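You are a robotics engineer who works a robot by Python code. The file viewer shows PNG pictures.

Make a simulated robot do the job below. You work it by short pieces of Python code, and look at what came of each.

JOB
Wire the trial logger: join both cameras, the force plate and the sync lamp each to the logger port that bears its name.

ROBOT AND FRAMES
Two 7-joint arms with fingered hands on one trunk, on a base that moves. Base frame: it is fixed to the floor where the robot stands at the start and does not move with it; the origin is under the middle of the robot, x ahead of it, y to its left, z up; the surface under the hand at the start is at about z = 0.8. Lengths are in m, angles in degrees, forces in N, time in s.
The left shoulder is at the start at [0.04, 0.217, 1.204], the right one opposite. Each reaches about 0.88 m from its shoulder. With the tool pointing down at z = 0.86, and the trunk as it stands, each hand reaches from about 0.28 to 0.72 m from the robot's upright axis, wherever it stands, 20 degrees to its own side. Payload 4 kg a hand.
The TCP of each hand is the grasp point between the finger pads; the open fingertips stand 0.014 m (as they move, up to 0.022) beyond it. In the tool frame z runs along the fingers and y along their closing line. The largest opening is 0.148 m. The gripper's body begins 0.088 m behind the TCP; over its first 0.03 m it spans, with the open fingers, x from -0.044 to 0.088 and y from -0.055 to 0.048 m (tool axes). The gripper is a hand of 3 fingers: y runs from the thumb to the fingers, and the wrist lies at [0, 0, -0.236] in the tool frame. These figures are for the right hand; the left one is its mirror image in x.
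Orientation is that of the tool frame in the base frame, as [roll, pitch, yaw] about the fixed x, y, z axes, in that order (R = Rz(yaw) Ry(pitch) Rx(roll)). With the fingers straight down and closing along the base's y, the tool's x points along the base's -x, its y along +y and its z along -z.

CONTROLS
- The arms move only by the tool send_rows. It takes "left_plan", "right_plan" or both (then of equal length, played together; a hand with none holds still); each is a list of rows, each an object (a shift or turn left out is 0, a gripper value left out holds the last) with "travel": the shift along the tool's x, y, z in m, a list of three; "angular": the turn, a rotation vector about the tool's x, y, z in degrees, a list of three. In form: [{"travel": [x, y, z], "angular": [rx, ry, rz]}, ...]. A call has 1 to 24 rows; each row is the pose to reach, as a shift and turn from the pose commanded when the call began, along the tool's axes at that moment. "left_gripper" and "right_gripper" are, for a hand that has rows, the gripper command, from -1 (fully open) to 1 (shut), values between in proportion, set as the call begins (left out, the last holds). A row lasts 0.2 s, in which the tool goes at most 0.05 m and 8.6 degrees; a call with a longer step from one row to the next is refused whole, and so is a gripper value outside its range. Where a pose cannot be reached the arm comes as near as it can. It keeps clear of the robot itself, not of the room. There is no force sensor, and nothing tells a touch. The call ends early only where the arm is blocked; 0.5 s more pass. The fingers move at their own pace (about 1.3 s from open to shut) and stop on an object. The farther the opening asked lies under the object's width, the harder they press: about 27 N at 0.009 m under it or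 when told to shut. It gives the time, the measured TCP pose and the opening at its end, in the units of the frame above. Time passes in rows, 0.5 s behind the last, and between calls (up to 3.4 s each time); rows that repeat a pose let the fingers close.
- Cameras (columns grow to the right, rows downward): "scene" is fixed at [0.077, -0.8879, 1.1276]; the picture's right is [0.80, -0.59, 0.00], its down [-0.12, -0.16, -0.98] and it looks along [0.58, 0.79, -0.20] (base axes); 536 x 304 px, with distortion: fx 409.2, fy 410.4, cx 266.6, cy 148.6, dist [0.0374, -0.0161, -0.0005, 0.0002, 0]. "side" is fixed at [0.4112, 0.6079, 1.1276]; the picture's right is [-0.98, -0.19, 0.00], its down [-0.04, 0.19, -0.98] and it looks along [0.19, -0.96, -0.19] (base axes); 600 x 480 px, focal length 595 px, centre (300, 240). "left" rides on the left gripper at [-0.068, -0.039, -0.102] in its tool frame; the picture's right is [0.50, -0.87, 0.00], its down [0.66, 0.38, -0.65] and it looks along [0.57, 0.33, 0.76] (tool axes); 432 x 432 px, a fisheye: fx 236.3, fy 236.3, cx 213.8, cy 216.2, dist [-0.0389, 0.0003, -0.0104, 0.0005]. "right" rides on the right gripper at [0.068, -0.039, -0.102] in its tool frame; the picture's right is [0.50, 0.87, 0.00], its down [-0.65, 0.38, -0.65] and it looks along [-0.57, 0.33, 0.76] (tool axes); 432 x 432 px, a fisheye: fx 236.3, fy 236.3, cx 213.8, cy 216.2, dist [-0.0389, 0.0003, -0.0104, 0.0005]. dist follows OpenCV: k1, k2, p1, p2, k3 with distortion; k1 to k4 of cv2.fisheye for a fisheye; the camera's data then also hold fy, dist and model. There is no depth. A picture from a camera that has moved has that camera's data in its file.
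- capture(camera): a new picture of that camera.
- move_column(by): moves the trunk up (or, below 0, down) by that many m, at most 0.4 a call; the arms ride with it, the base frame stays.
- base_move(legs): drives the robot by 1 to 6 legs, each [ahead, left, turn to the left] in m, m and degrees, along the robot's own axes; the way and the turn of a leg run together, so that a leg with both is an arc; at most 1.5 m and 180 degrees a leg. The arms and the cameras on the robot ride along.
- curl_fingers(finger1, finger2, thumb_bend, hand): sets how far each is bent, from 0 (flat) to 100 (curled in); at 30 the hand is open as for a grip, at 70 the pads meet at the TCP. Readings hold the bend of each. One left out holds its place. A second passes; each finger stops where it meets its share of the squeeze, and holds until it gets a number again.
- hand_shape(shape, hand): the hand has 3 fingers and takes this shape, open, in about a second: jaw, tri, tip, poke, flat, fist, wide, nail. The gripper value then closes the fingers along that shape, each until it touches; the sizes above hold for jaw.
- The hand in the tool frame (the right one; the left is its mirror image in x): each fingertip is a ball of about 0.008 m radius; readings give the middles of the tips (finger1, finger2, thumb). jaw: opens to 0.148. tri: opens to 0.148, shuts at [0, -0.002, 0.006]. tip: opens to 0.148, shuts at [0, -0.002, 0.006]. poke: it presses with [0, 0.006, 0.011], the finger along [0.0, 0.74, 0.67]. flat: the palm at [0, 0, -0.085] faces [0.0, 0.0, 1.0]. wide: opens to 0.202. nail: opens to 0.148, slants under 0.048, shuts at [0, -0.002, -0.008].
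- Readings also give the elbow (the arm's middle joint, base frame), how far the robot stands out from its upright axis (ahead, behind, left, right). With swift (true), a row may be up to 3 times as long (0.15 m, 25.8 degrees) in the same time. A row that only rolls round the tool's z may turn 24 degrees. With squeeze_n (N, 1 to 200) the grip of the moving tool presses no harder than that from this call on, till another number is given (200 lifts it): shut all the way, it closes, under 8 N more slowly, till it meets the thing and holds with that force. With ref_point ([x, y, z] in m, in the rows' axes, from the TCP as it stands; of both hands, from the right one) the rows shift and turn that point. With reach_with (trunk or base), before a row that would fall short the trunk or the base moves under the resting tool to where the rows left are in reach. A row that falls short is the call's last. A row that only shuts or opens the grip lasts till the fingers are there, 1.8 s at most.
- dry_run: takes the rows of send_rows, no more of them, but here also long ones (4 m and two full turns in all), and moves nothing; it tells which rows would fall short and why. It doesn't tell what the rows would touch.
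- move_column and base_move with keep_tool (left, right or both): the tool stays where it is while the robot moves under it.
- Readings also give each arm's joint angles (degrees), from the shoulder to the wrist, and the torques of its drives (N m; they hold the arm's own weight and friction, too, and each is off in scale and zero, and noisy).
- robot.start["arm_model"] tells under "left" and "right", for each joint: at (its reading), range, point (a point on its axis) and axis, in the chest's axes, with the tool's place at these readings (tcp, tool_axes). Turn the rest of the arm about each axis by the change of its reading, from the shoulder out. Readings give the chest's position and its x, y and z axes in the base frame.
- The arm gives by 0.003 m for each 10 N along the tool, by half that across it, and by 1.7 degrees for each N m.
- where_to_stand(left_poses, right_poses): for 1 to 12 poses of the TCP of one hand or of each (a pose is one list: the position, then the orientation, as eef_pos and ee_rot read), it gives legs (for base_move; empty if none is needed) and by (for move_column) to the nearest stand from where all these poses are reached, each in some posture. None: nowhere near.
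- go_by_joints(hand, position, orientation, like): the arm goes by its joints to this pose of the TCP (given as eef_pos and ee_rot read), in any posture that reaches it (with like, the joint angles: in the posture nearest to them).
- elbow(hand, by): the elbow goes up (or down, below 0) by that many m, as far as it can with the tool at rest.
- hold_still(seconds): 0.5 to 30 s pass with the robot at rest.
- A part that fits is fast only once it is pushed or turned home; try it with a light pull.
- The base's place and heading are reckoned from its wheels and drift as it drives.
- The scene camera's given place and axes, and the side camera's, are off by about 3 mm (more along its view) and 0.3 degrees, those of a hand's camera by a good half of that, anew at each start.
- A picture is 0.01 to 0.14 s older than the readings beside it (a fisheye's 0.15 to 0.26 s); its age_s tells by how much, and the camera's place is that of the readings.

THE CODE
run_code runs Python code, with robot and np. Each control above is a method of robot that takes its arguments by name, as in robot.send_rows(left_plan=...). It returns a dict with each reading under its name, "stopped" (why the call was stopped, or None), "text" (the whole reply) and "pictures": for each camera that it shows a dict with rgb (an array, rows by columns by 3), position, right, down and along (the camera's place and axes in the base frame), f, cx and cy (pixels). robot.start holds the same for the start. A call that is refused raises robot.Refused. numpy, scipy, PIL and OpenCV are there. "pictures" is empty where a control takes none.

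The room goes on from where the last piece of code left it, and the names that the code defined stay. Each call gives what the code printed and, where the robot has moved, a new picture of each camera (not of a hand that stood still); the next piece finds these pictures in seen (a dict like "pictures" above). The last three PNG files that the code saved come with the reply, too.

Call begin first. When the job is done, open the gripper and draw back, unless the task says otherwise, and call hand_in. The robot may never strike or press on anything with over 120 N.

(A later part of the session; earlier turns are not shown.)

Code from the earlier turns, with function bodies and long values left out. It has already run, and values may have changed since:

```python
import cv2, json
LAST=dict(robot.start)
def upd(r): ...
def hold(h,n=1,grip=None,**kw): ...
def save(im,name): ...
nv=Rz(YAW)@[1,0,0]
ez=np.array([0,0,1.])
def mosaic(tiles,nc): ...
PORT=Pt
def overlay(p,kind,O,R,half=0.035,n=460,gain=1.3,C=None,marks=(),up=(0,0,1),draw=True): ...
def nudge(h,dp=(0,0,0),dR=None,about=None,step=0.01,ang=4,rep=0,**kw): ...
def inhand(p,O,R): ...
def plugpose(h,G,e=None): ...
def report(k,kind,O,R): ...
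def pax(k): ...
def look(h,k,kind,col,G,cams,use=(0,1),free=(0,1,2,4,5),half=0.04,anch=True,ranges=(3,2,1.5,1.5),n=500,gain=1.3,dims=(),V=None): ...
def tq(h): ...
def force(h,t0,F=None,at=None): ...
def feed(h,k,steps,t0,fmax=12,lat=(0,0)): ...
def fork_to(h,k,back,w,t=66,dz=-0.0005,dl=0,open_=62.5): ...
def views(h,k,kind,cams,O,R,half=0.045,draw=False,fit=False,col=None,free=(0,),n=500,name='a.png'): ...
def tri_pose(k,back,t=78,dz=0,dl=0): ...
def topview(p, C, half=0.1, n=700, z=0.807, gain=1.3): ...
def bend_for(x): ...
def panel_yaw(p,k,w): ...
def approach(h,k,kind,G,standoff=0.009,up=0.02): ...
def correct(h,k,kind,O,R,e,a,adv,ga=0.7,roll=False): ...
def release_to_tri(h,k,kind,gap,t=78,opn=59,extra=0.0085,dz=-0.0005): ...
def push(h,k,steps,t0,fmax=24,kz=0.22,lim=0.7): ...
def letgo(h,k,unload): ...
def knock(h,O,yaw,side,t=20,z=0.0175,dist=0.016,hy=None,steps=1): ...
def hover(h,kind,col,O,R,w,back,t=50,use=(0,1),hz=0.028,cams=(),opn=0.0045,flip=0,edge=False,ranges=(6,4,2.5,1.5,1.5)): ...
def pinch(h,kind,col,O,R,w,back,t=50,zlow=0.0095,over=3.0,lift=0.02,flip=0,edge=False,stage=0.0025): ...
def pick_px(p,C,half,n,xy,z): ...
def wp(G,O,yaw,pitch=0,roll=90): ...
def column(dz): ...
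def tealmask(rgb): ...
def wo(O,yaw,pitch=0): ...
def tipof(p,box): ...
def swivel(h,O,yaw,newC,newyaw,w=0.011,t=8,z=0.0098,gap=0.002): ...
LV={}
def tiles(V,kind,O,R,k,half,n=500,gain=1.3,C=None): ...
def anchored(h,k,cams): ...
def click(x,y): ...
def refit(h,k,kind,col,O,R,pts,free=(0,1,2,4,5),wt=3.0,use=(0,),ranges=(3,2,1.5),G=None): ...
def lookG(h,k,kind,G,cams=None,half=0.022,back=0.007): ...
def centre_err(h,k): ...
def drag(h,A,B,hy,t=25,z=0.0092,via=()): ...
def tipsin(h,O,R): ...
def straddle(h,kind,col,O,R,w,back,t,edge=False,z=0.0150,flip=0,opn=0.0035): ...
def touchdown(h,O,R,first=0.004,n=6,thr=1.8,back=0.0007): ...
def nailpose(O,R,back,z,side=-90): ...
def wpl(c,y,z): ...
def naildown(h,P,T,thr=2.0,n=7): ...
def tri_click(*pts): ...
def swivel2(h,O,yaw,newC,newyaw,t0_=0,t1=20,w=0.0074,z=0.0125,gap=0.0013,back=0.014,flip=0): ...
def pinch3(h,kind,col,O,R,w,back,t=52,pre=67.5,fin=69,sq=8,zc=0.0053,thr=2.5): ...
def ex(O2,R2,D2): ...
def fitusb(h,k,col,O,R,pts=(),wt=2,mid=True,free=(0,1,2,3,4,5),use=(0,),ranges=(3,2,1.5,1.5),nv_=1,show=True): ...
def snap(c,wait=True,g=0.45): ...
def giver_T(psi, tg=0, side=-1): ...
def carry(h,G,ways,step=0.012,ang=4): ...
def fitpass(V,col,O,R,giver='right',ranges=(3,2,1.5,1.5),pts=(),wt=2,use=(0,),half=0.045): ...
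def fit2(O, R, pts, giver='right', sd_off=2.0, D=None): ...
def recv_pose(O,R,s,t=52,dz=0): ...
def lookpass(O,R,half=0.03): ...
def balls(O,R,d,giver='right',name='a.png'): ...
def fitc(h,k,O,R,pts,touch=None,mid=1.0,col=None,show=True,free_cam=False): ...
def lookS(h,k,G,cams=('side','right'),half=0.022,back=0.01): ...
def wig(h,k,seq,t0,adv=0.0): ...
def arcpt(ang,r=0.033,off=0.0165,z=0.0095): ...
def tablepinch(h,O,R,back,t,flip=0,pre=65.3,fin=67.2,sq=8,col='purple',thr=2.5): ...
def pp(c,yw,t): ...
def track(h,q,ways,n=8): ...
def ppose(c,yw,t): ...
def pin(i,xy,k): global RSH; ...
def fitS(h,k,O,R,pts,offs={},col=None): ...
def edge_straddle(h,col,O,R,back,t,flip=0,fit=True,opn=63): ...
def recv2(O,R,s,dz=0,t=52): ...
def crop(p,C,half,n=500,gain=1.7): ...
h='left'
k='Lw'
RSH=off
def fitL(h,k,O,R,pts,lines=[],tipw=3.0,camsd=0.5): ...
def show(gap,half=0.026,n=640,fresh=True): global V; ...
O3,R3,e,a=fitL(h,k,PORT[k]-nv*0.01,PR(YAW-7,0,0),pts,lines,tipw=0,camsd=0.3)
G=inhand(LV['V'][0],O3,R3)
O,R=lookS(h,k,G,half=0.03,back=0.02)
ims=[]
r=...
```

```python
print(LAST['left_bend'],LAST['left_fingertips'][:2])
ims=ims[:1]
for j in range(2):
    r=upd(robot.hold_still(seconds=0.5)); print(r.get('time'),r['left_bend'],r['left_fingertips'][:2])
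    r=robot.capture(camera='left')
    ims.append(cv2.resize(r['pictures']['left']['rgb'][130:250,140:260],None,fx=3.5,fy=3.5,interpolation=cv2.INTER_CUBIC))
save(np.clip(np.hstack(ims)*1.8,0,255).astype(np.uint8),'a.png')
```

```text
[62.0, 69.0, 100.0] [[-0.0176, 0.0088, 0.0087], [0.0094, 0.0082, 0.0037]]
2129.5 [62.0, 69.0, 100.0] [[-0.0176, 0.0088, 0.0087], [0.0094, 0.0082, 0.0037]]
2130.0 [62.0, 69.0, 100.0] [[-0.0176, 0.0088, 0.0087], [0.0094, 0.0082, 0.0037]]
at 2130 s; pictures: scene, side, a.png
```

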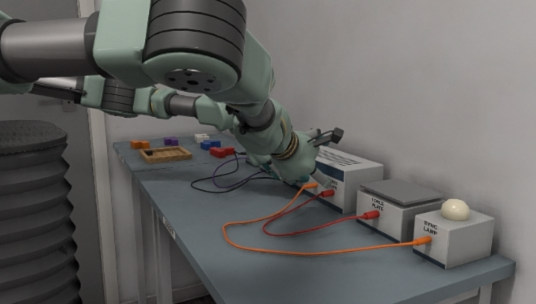

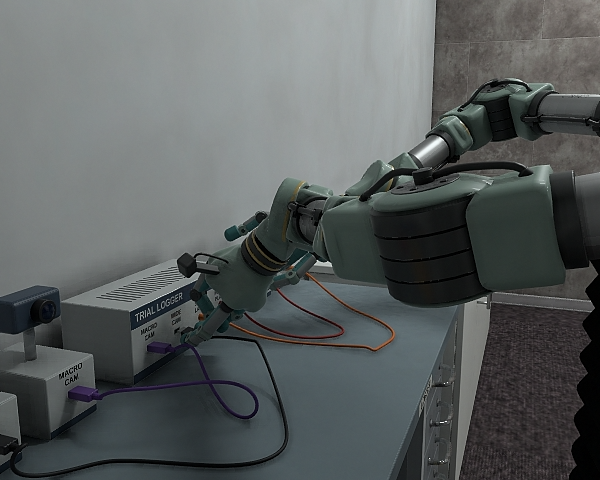

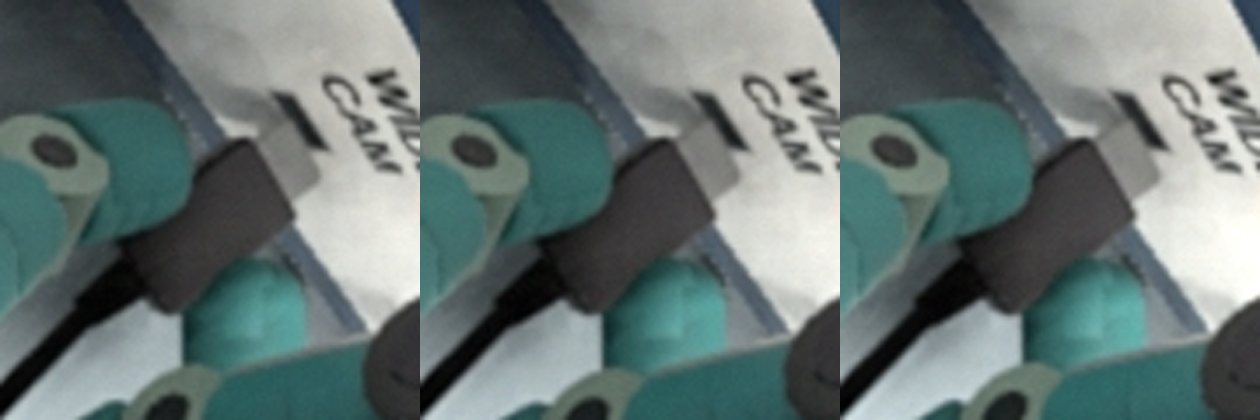

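```python
V=anchored(h,k,[h,'side']); q=snap('right',wait=False,g=0.3); V.append(dict(q,position=q['position']+RSH))
O,R=plugpose(h,G,V[0]['tcp']); tiles(V,'usb',O,R,k,0.028,n=640,C=PORT[k]-nv*0.021,gain=2.2)
```

```text
left anchor shift mm [-1.4 -0.2 -0.7] ncc 0.90
at 2131 s; pictures: scene, side, a.png
```

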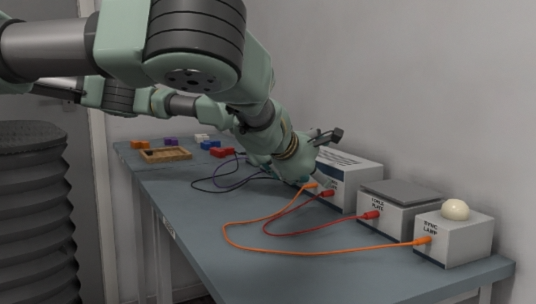

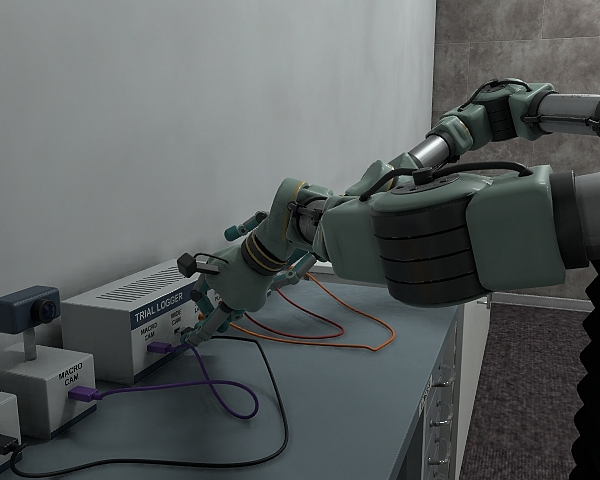

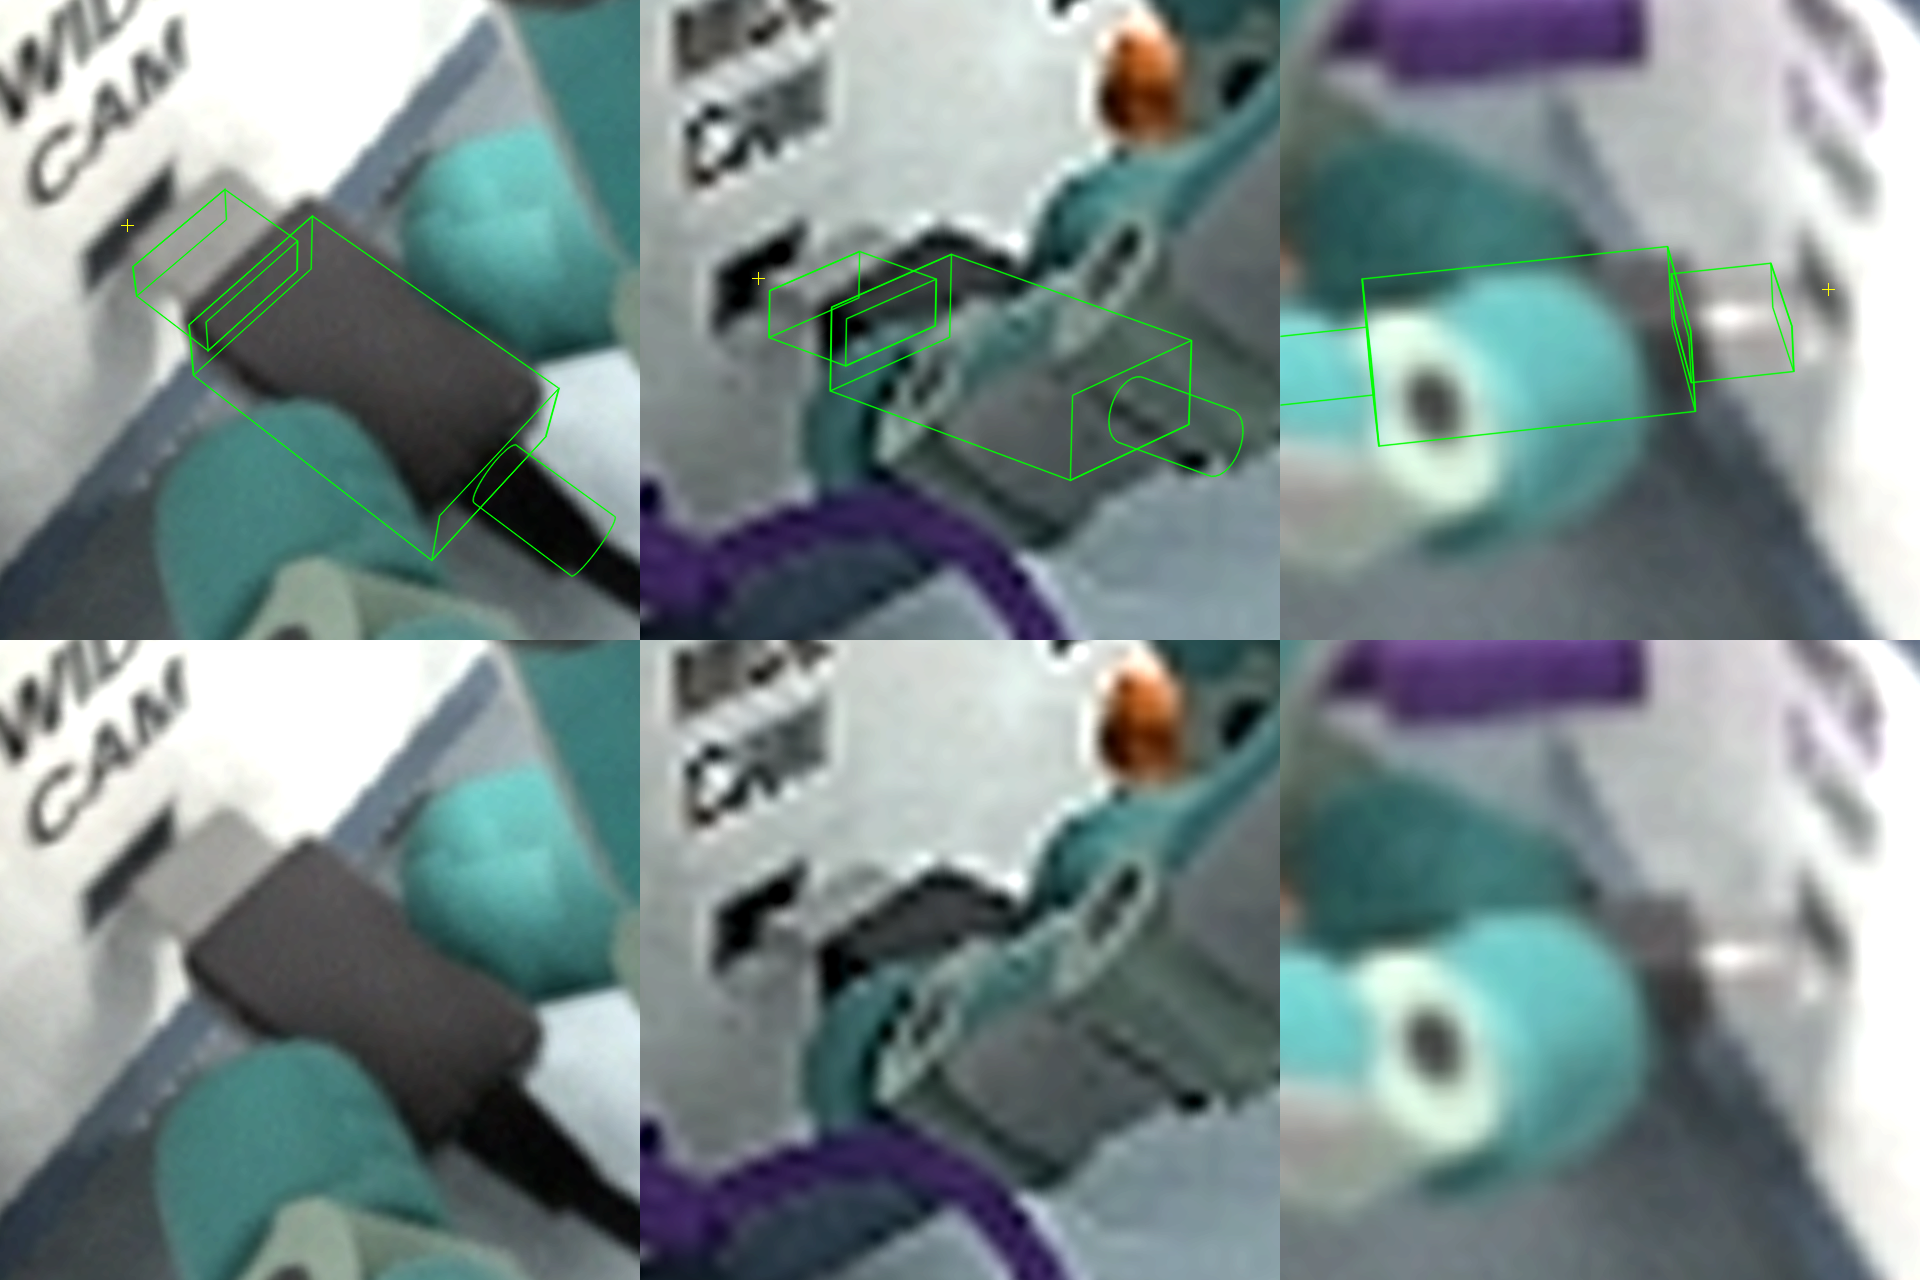

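```python
pts=[((184,313),(0,8,4)),((307,192),(0,-8,4)),((200,350),(0,8,-4)),((545,385),(-27.5,-8,4)),((428,503),(-27.5,8,4)),((135,240),(9,6,2.2)),((228,168),(9,-6,2.2)),
((820,302),(0,8,4)),((940,228),(0,-8,4)),
((1690,255),(0,8,4)),((1703,325),(0,-8,4)),((1706,395),(0,-8,-4))]
lines=[((1620,262),(0,8,4),(-27.5,8,4)),((1010,262),(0,-8,4),(-27.5,-8,4)),((825,345),(0,8,4),(0,8,-4))]
O3,R3,e,a=fitL(h,k,O,R,pts,lines,tipw=0,camsd=0.3)
tiles(LV['V'],'usb',O3,R3,k,0.028,n=640,C=PORT[k]-nv*0.021,gain=2.2)
```

```text
res px [ 0.6  0.2 -0.4  0.6 -0.1 -0.9  1.1  0.9 -0.6 -1.  -0.8 -0.5  0.6  0.   0.2  0.   0.5  0.3 -0.1  0.2 -0.3 -0.   0.8 -0.4 -0.  -0.2  0. ] cost 11.0 cam [-0.1 -0.1 -0.1  0.1  0.   0.  -0.   0.   0. ]
tip (ahead,left,up) mm [-3.61 -3.72 -0.34] yaw,pitch(down+),roll [-10.9  -5.1  -8.6]
[array([-15.8,  13.9,   2.1]), array([-15. , -13.5,   3.2])]
at 2131 s; pictures: a.png
```

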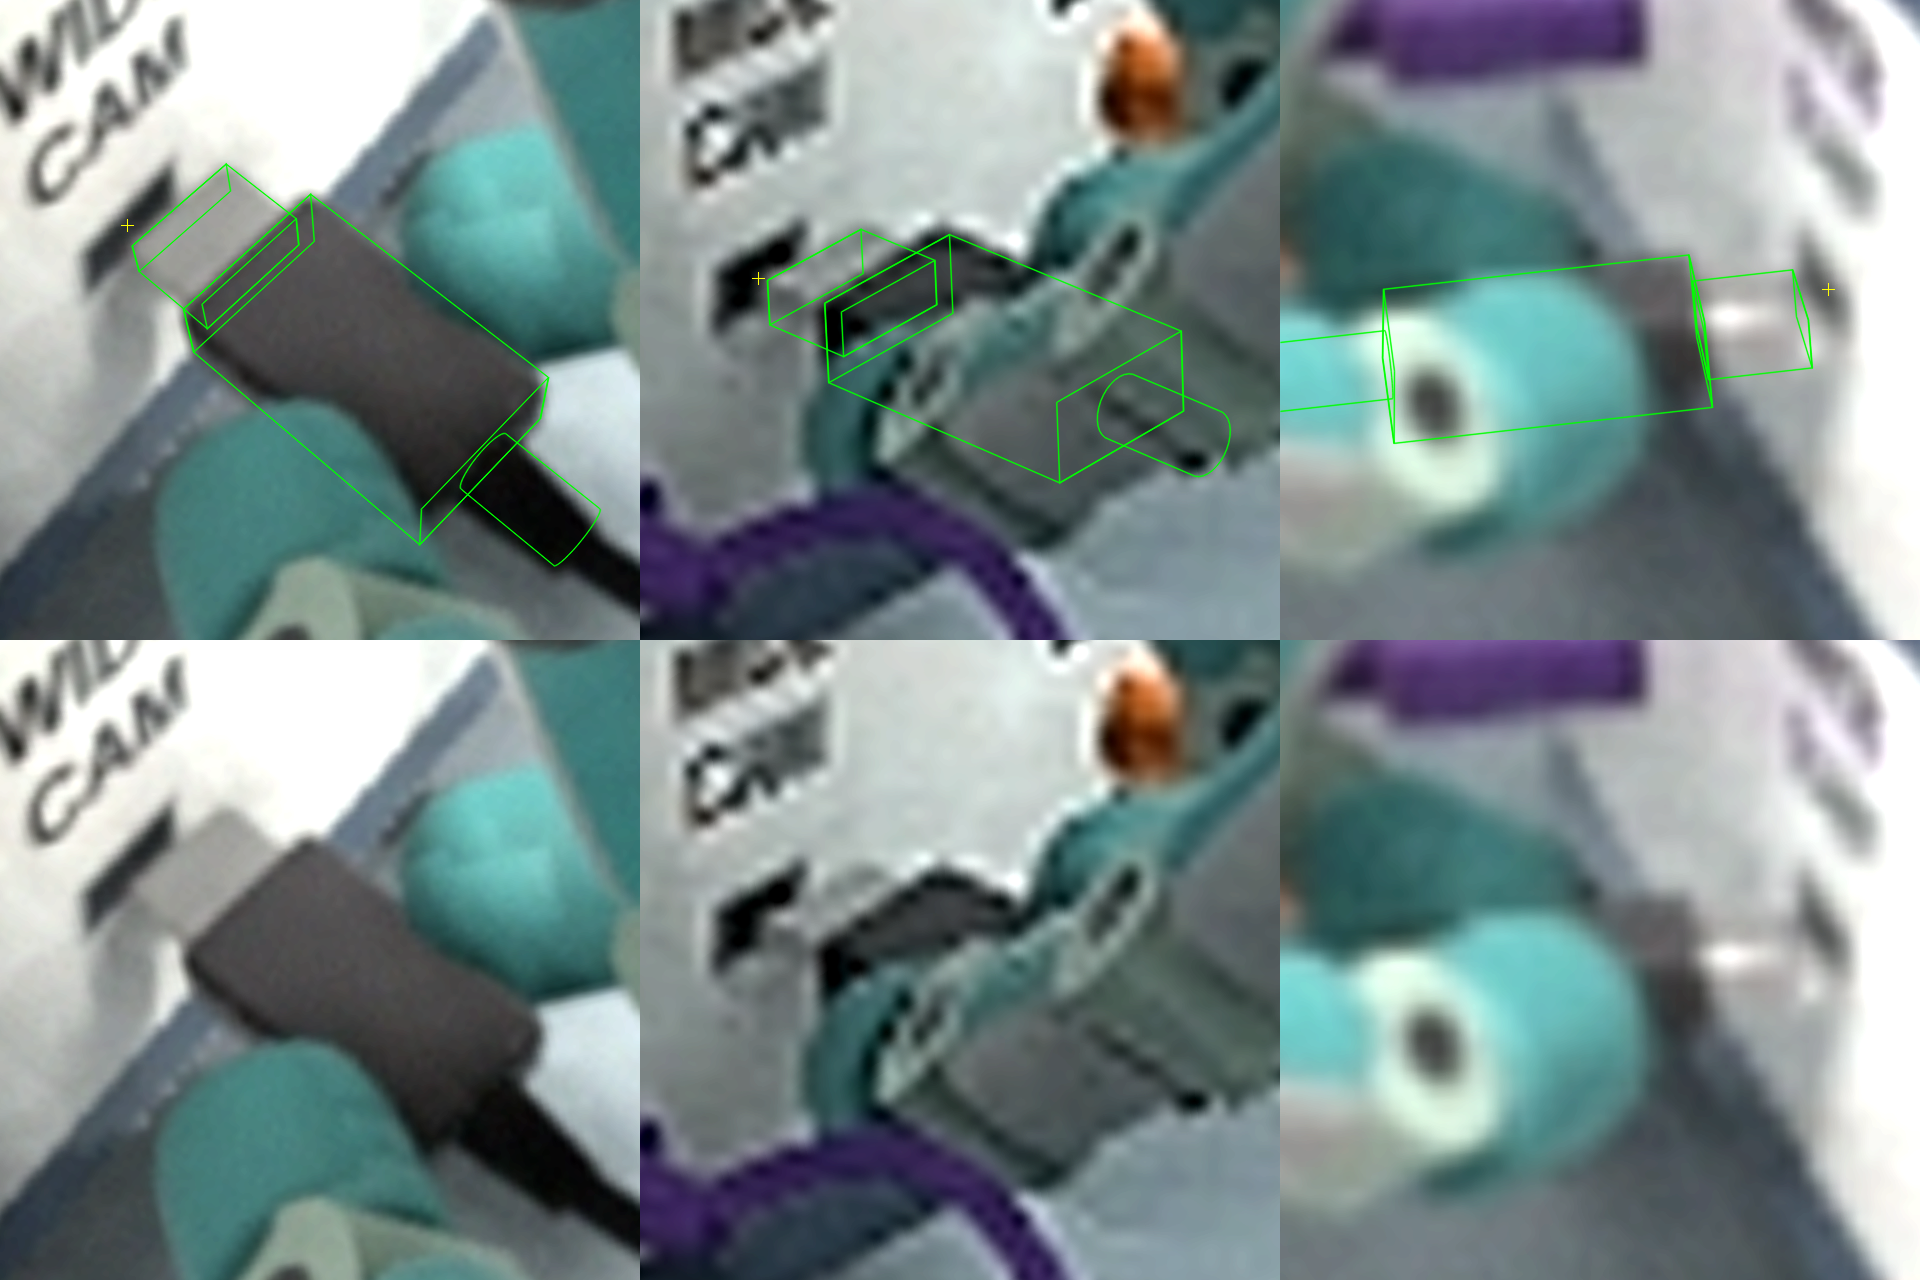

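```python
G=inhand(LV['V'][0],O3,R3); O,R=O3,R3
V=LV['V']
save(mosaic([overlay(q,'usb',O,R,0.075,640,C=PORT[k]-nv*0.025+ez*0.035,draw=False,gain=1.6) for q in V],3),'a.png'); LV.update(C=PORT[k]-nv*0.025+ez*0.035,half=0.075,n=640)
```

```text
at 2131 s; pictures: a.png
```

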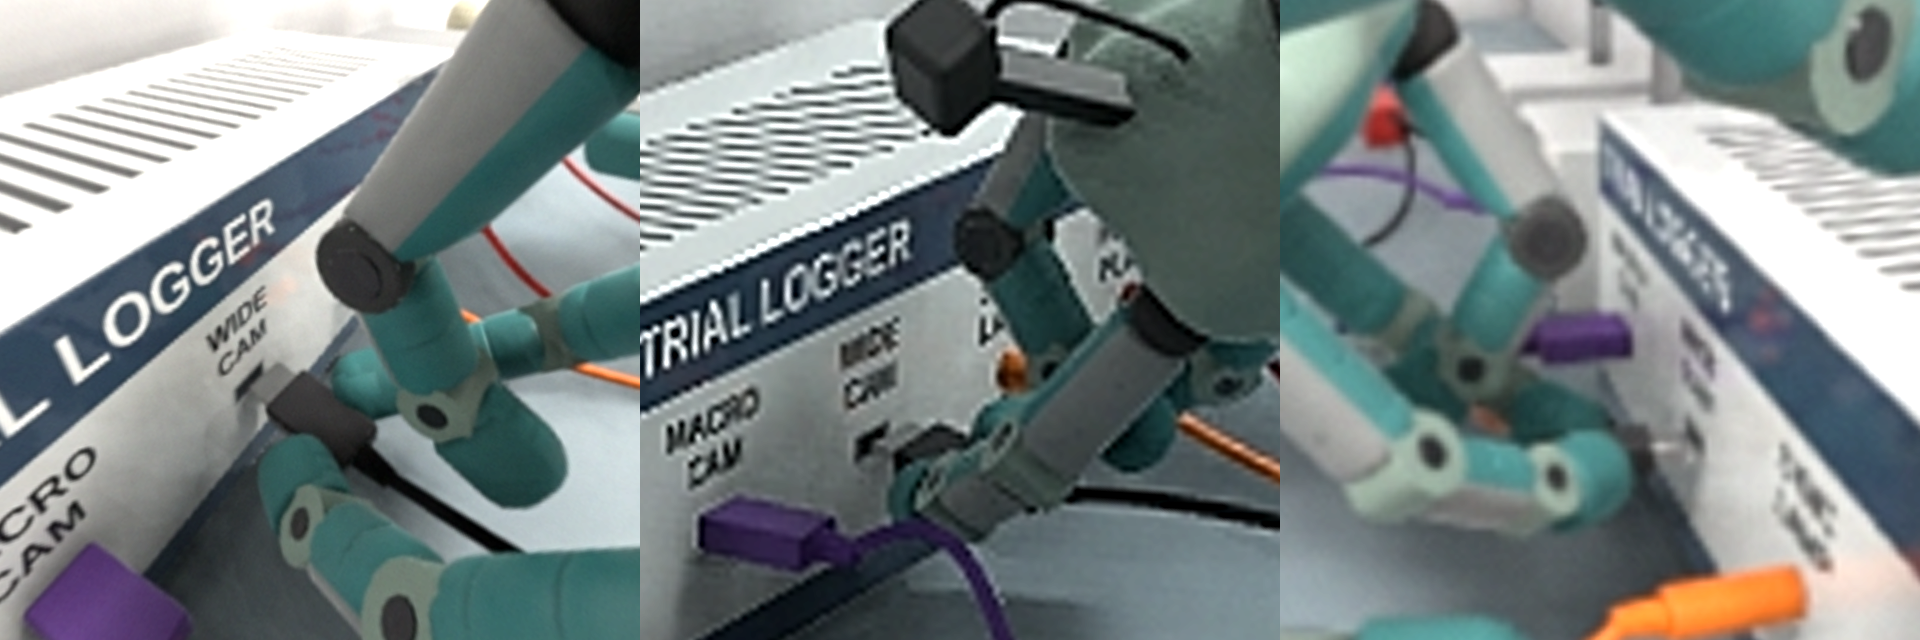

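```python
e,a=report(k,'usb',O,R)
correct(h,k,'usb',O,R,e+np.array([0,0,0.0004]),a-np.array([-1.0,0,0]),0.0,ga=0.95,roll=True)
def look2(G,half=0.026,back=0.018):
    V=anchored(h,k,[h,'side']); q=snap('right',wait=False,g=0.3); V.append(dict(q,position=q['position']+RSH))
    O,R=plugpose(h,G,V[0]['tcp']); tiles(V,'usb',O,R,k,half,n=640,C=PORT[k]-nv*back,gain=1.9); report(k,'usb',O,R); print(LAST[h+'_bend']); return O,R
O,R=look2(G)
```

```text
tip (ahead,left,up) mm [-3.61 -3.72 -0.34] yaw,pitch(down+),roll [-10.9  -5.1  -8.6]
left cmd [ 0.7088 -0.1446  0.8524] read-cmd [ 1.  -2.9  1. ] [ 0.1 -0.1  0.1]
left anchor shift mm [-0.3 -0.5  0.1] ncc 0.91
tip (ahead,left,up) mm [-2.38 -0.65  0.02] yaw,pitch(down+),roll [-1.5 -0.1 -0.5]
[62.0, 69.0, 100.0]
at 2132 s; pictures: scene, left, side, a.png
```

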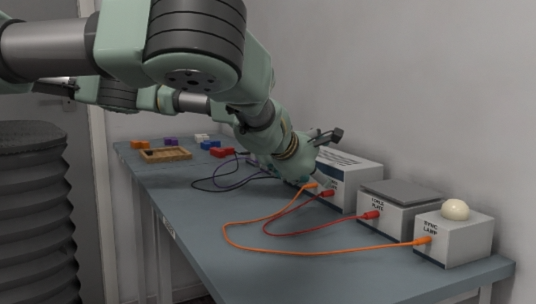

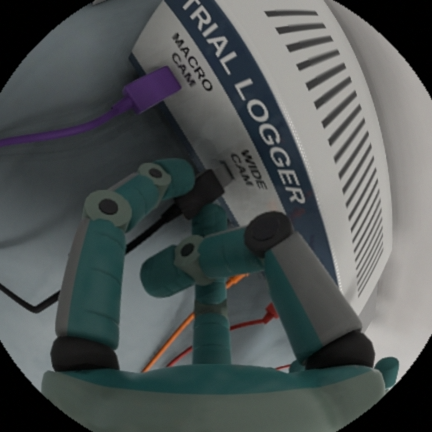

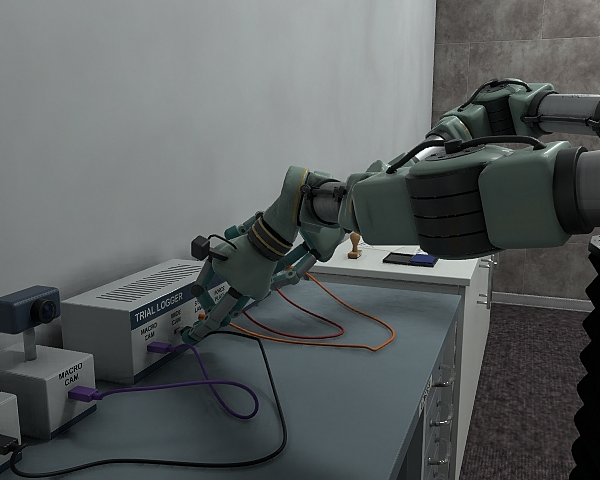

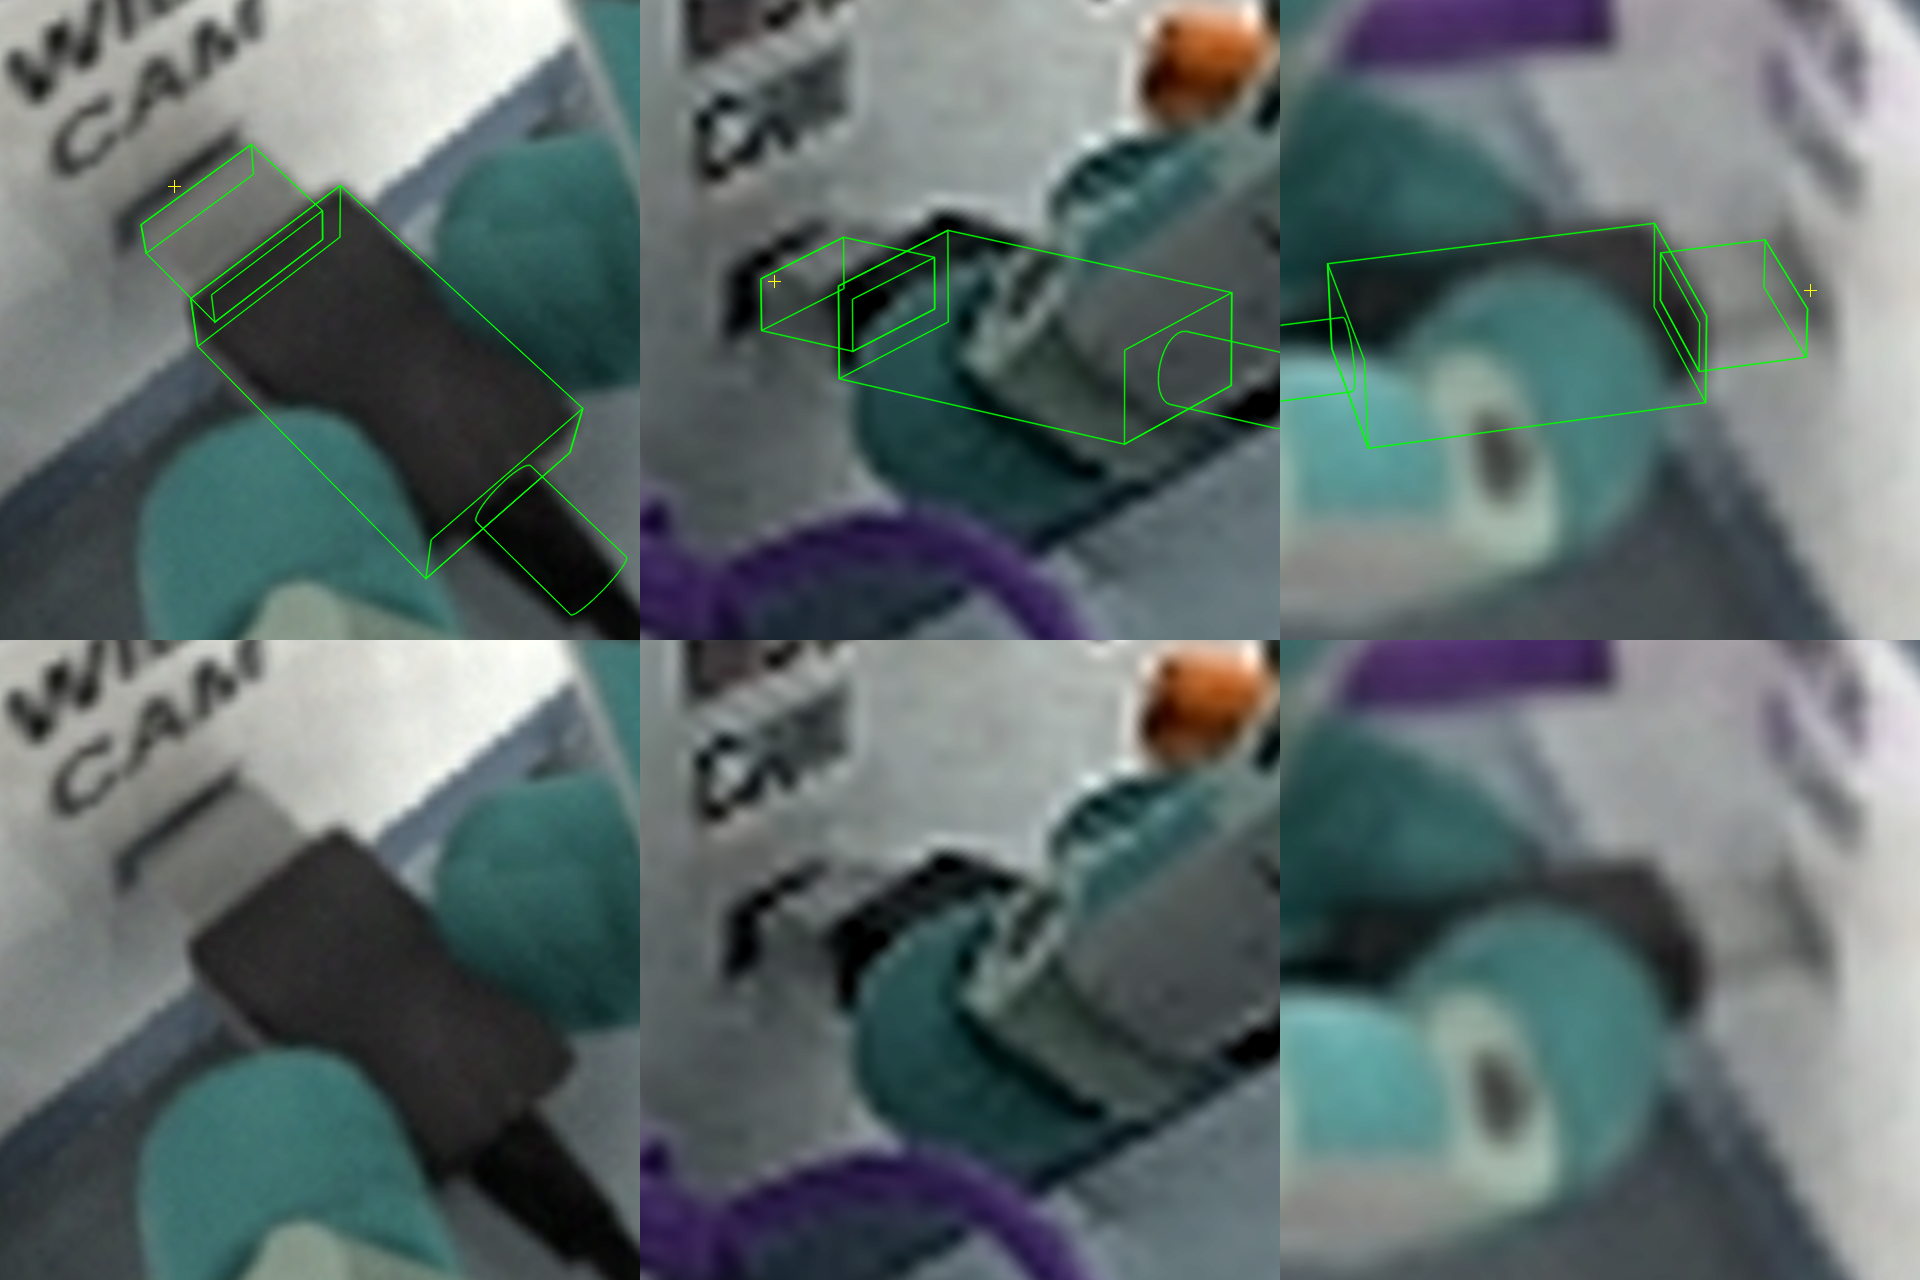

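```python
pts=[((188,305),(0,8,4)),((338,183),(0,-8,4)),((577,415),(-27.5,-8,4)),((430,540),(-27.5,8,4)),((140,228),(9,6,2.2)),((248,143),(9,-6,2.2)),
((830,288),(0,8,4)),((945,208),(0,-8,4)),((838,372),(0,8,-4)),
((1650,220),(0,8,4)),((1705,305),(0,-8,4)),((1702,388),(0,-8,-4))]
lines=[((1540,237),(0,8,4),(-27.5,8,4)),((1350,262),(0,8,4),(-27.5,8,4)),((1030,238),(0,-8,4),(-27.5,-8,4))]
O3,R3,e,a=fitL(h,k,O,R,pts,lines,tipw=0,camsd=0.3)
tiles(LV['V'],'usb',O3,R3,k,0.026,n=640,C=PORT[k]-nv*0.018,gain=1.9)
```

```text
res px [ 0.2  0.  -0.1 -0.1  0.5  0.6 -0.9 -0.3  0.1 -0.2  0.1  0.1  0.3 -0.2  0.   0.6  0.   0.2  0.  -0.  -0.2  0.2  0.3 -0.2  0.1  0.   0.1] cost 4.2 cam [-0.1  0.  -0.1  0.1 -0.   0.1 -0.  -0.  -0. ]
tip (ahead,left,up) mm [-2.47 -0.4   0.66] yaw,pitch(down+),roll [-1.4 -0.9 -3.8]
[array([-15.7,  13.6,   2.6]), array([-13.9, -13.2,   2.7])]
at 2132 s; pictures: a.png
```

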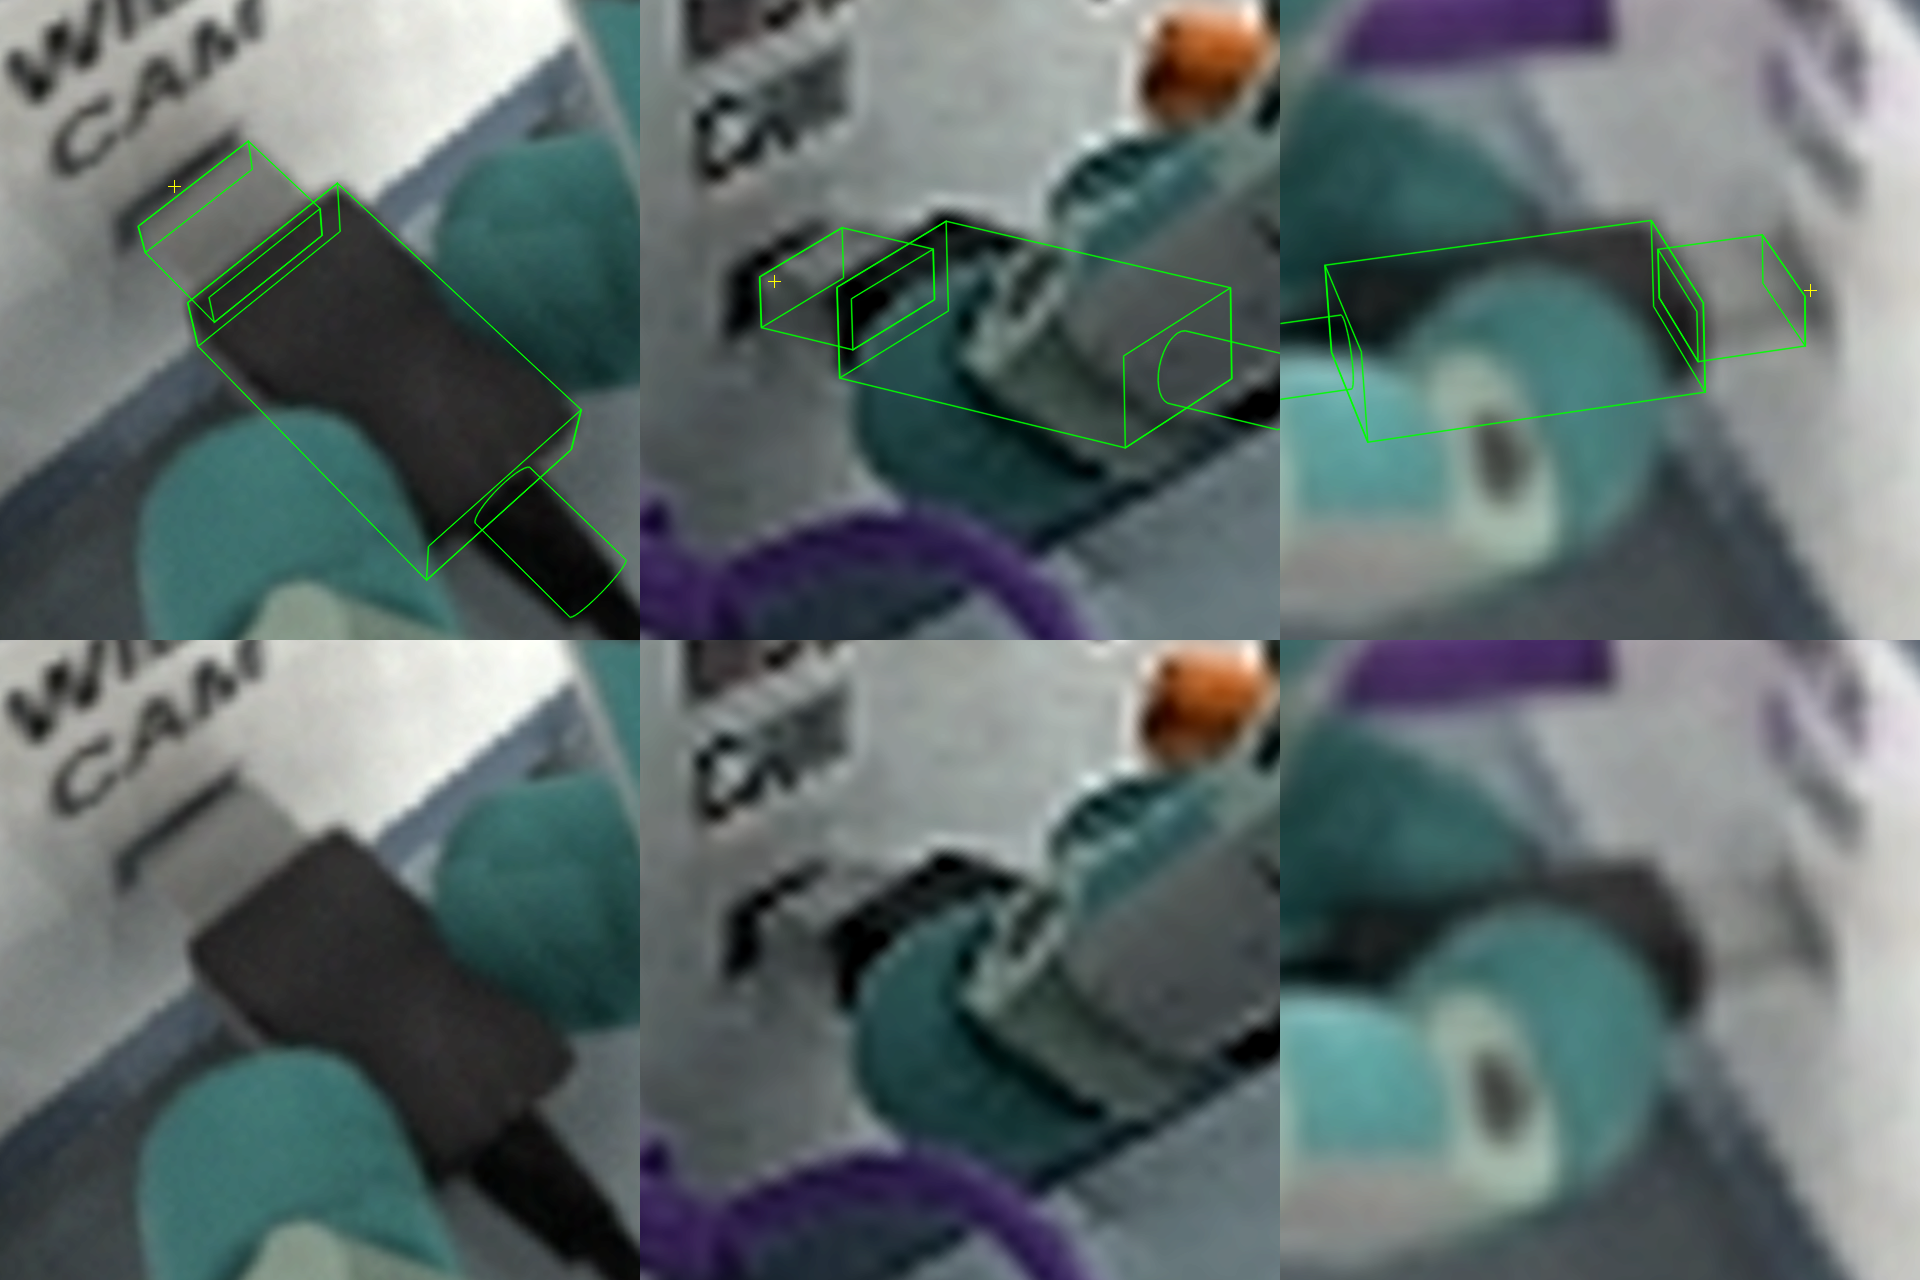

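```python
G=inhand(LV['V'][0],O3,R3); O,R=O3,R3
correct(h,k,'usb',O,R,e,np.array([0,-0.5,-3.5]),0.0017,ga=1.0,roll=True)
O,R=look2(G,half=0.02,back=0.010)
```

```text
left cmd [ 0.7105 -0.1452  0.8517] read-cmd [-1.1  1.   0.3] [-2.4 -0.   0.1]
left anchor shift mm [-1.1 -0.  -0.6] ncc 0.90
tip (ahead,left,up) mm [-2.39  1.42 -0.57] yaw,pitch(down+),roll [-1.4 -0.5 -1. ]
[62.0, 69.0, 100.0]
at 2135 s; pictures: scene, side, a.png
```

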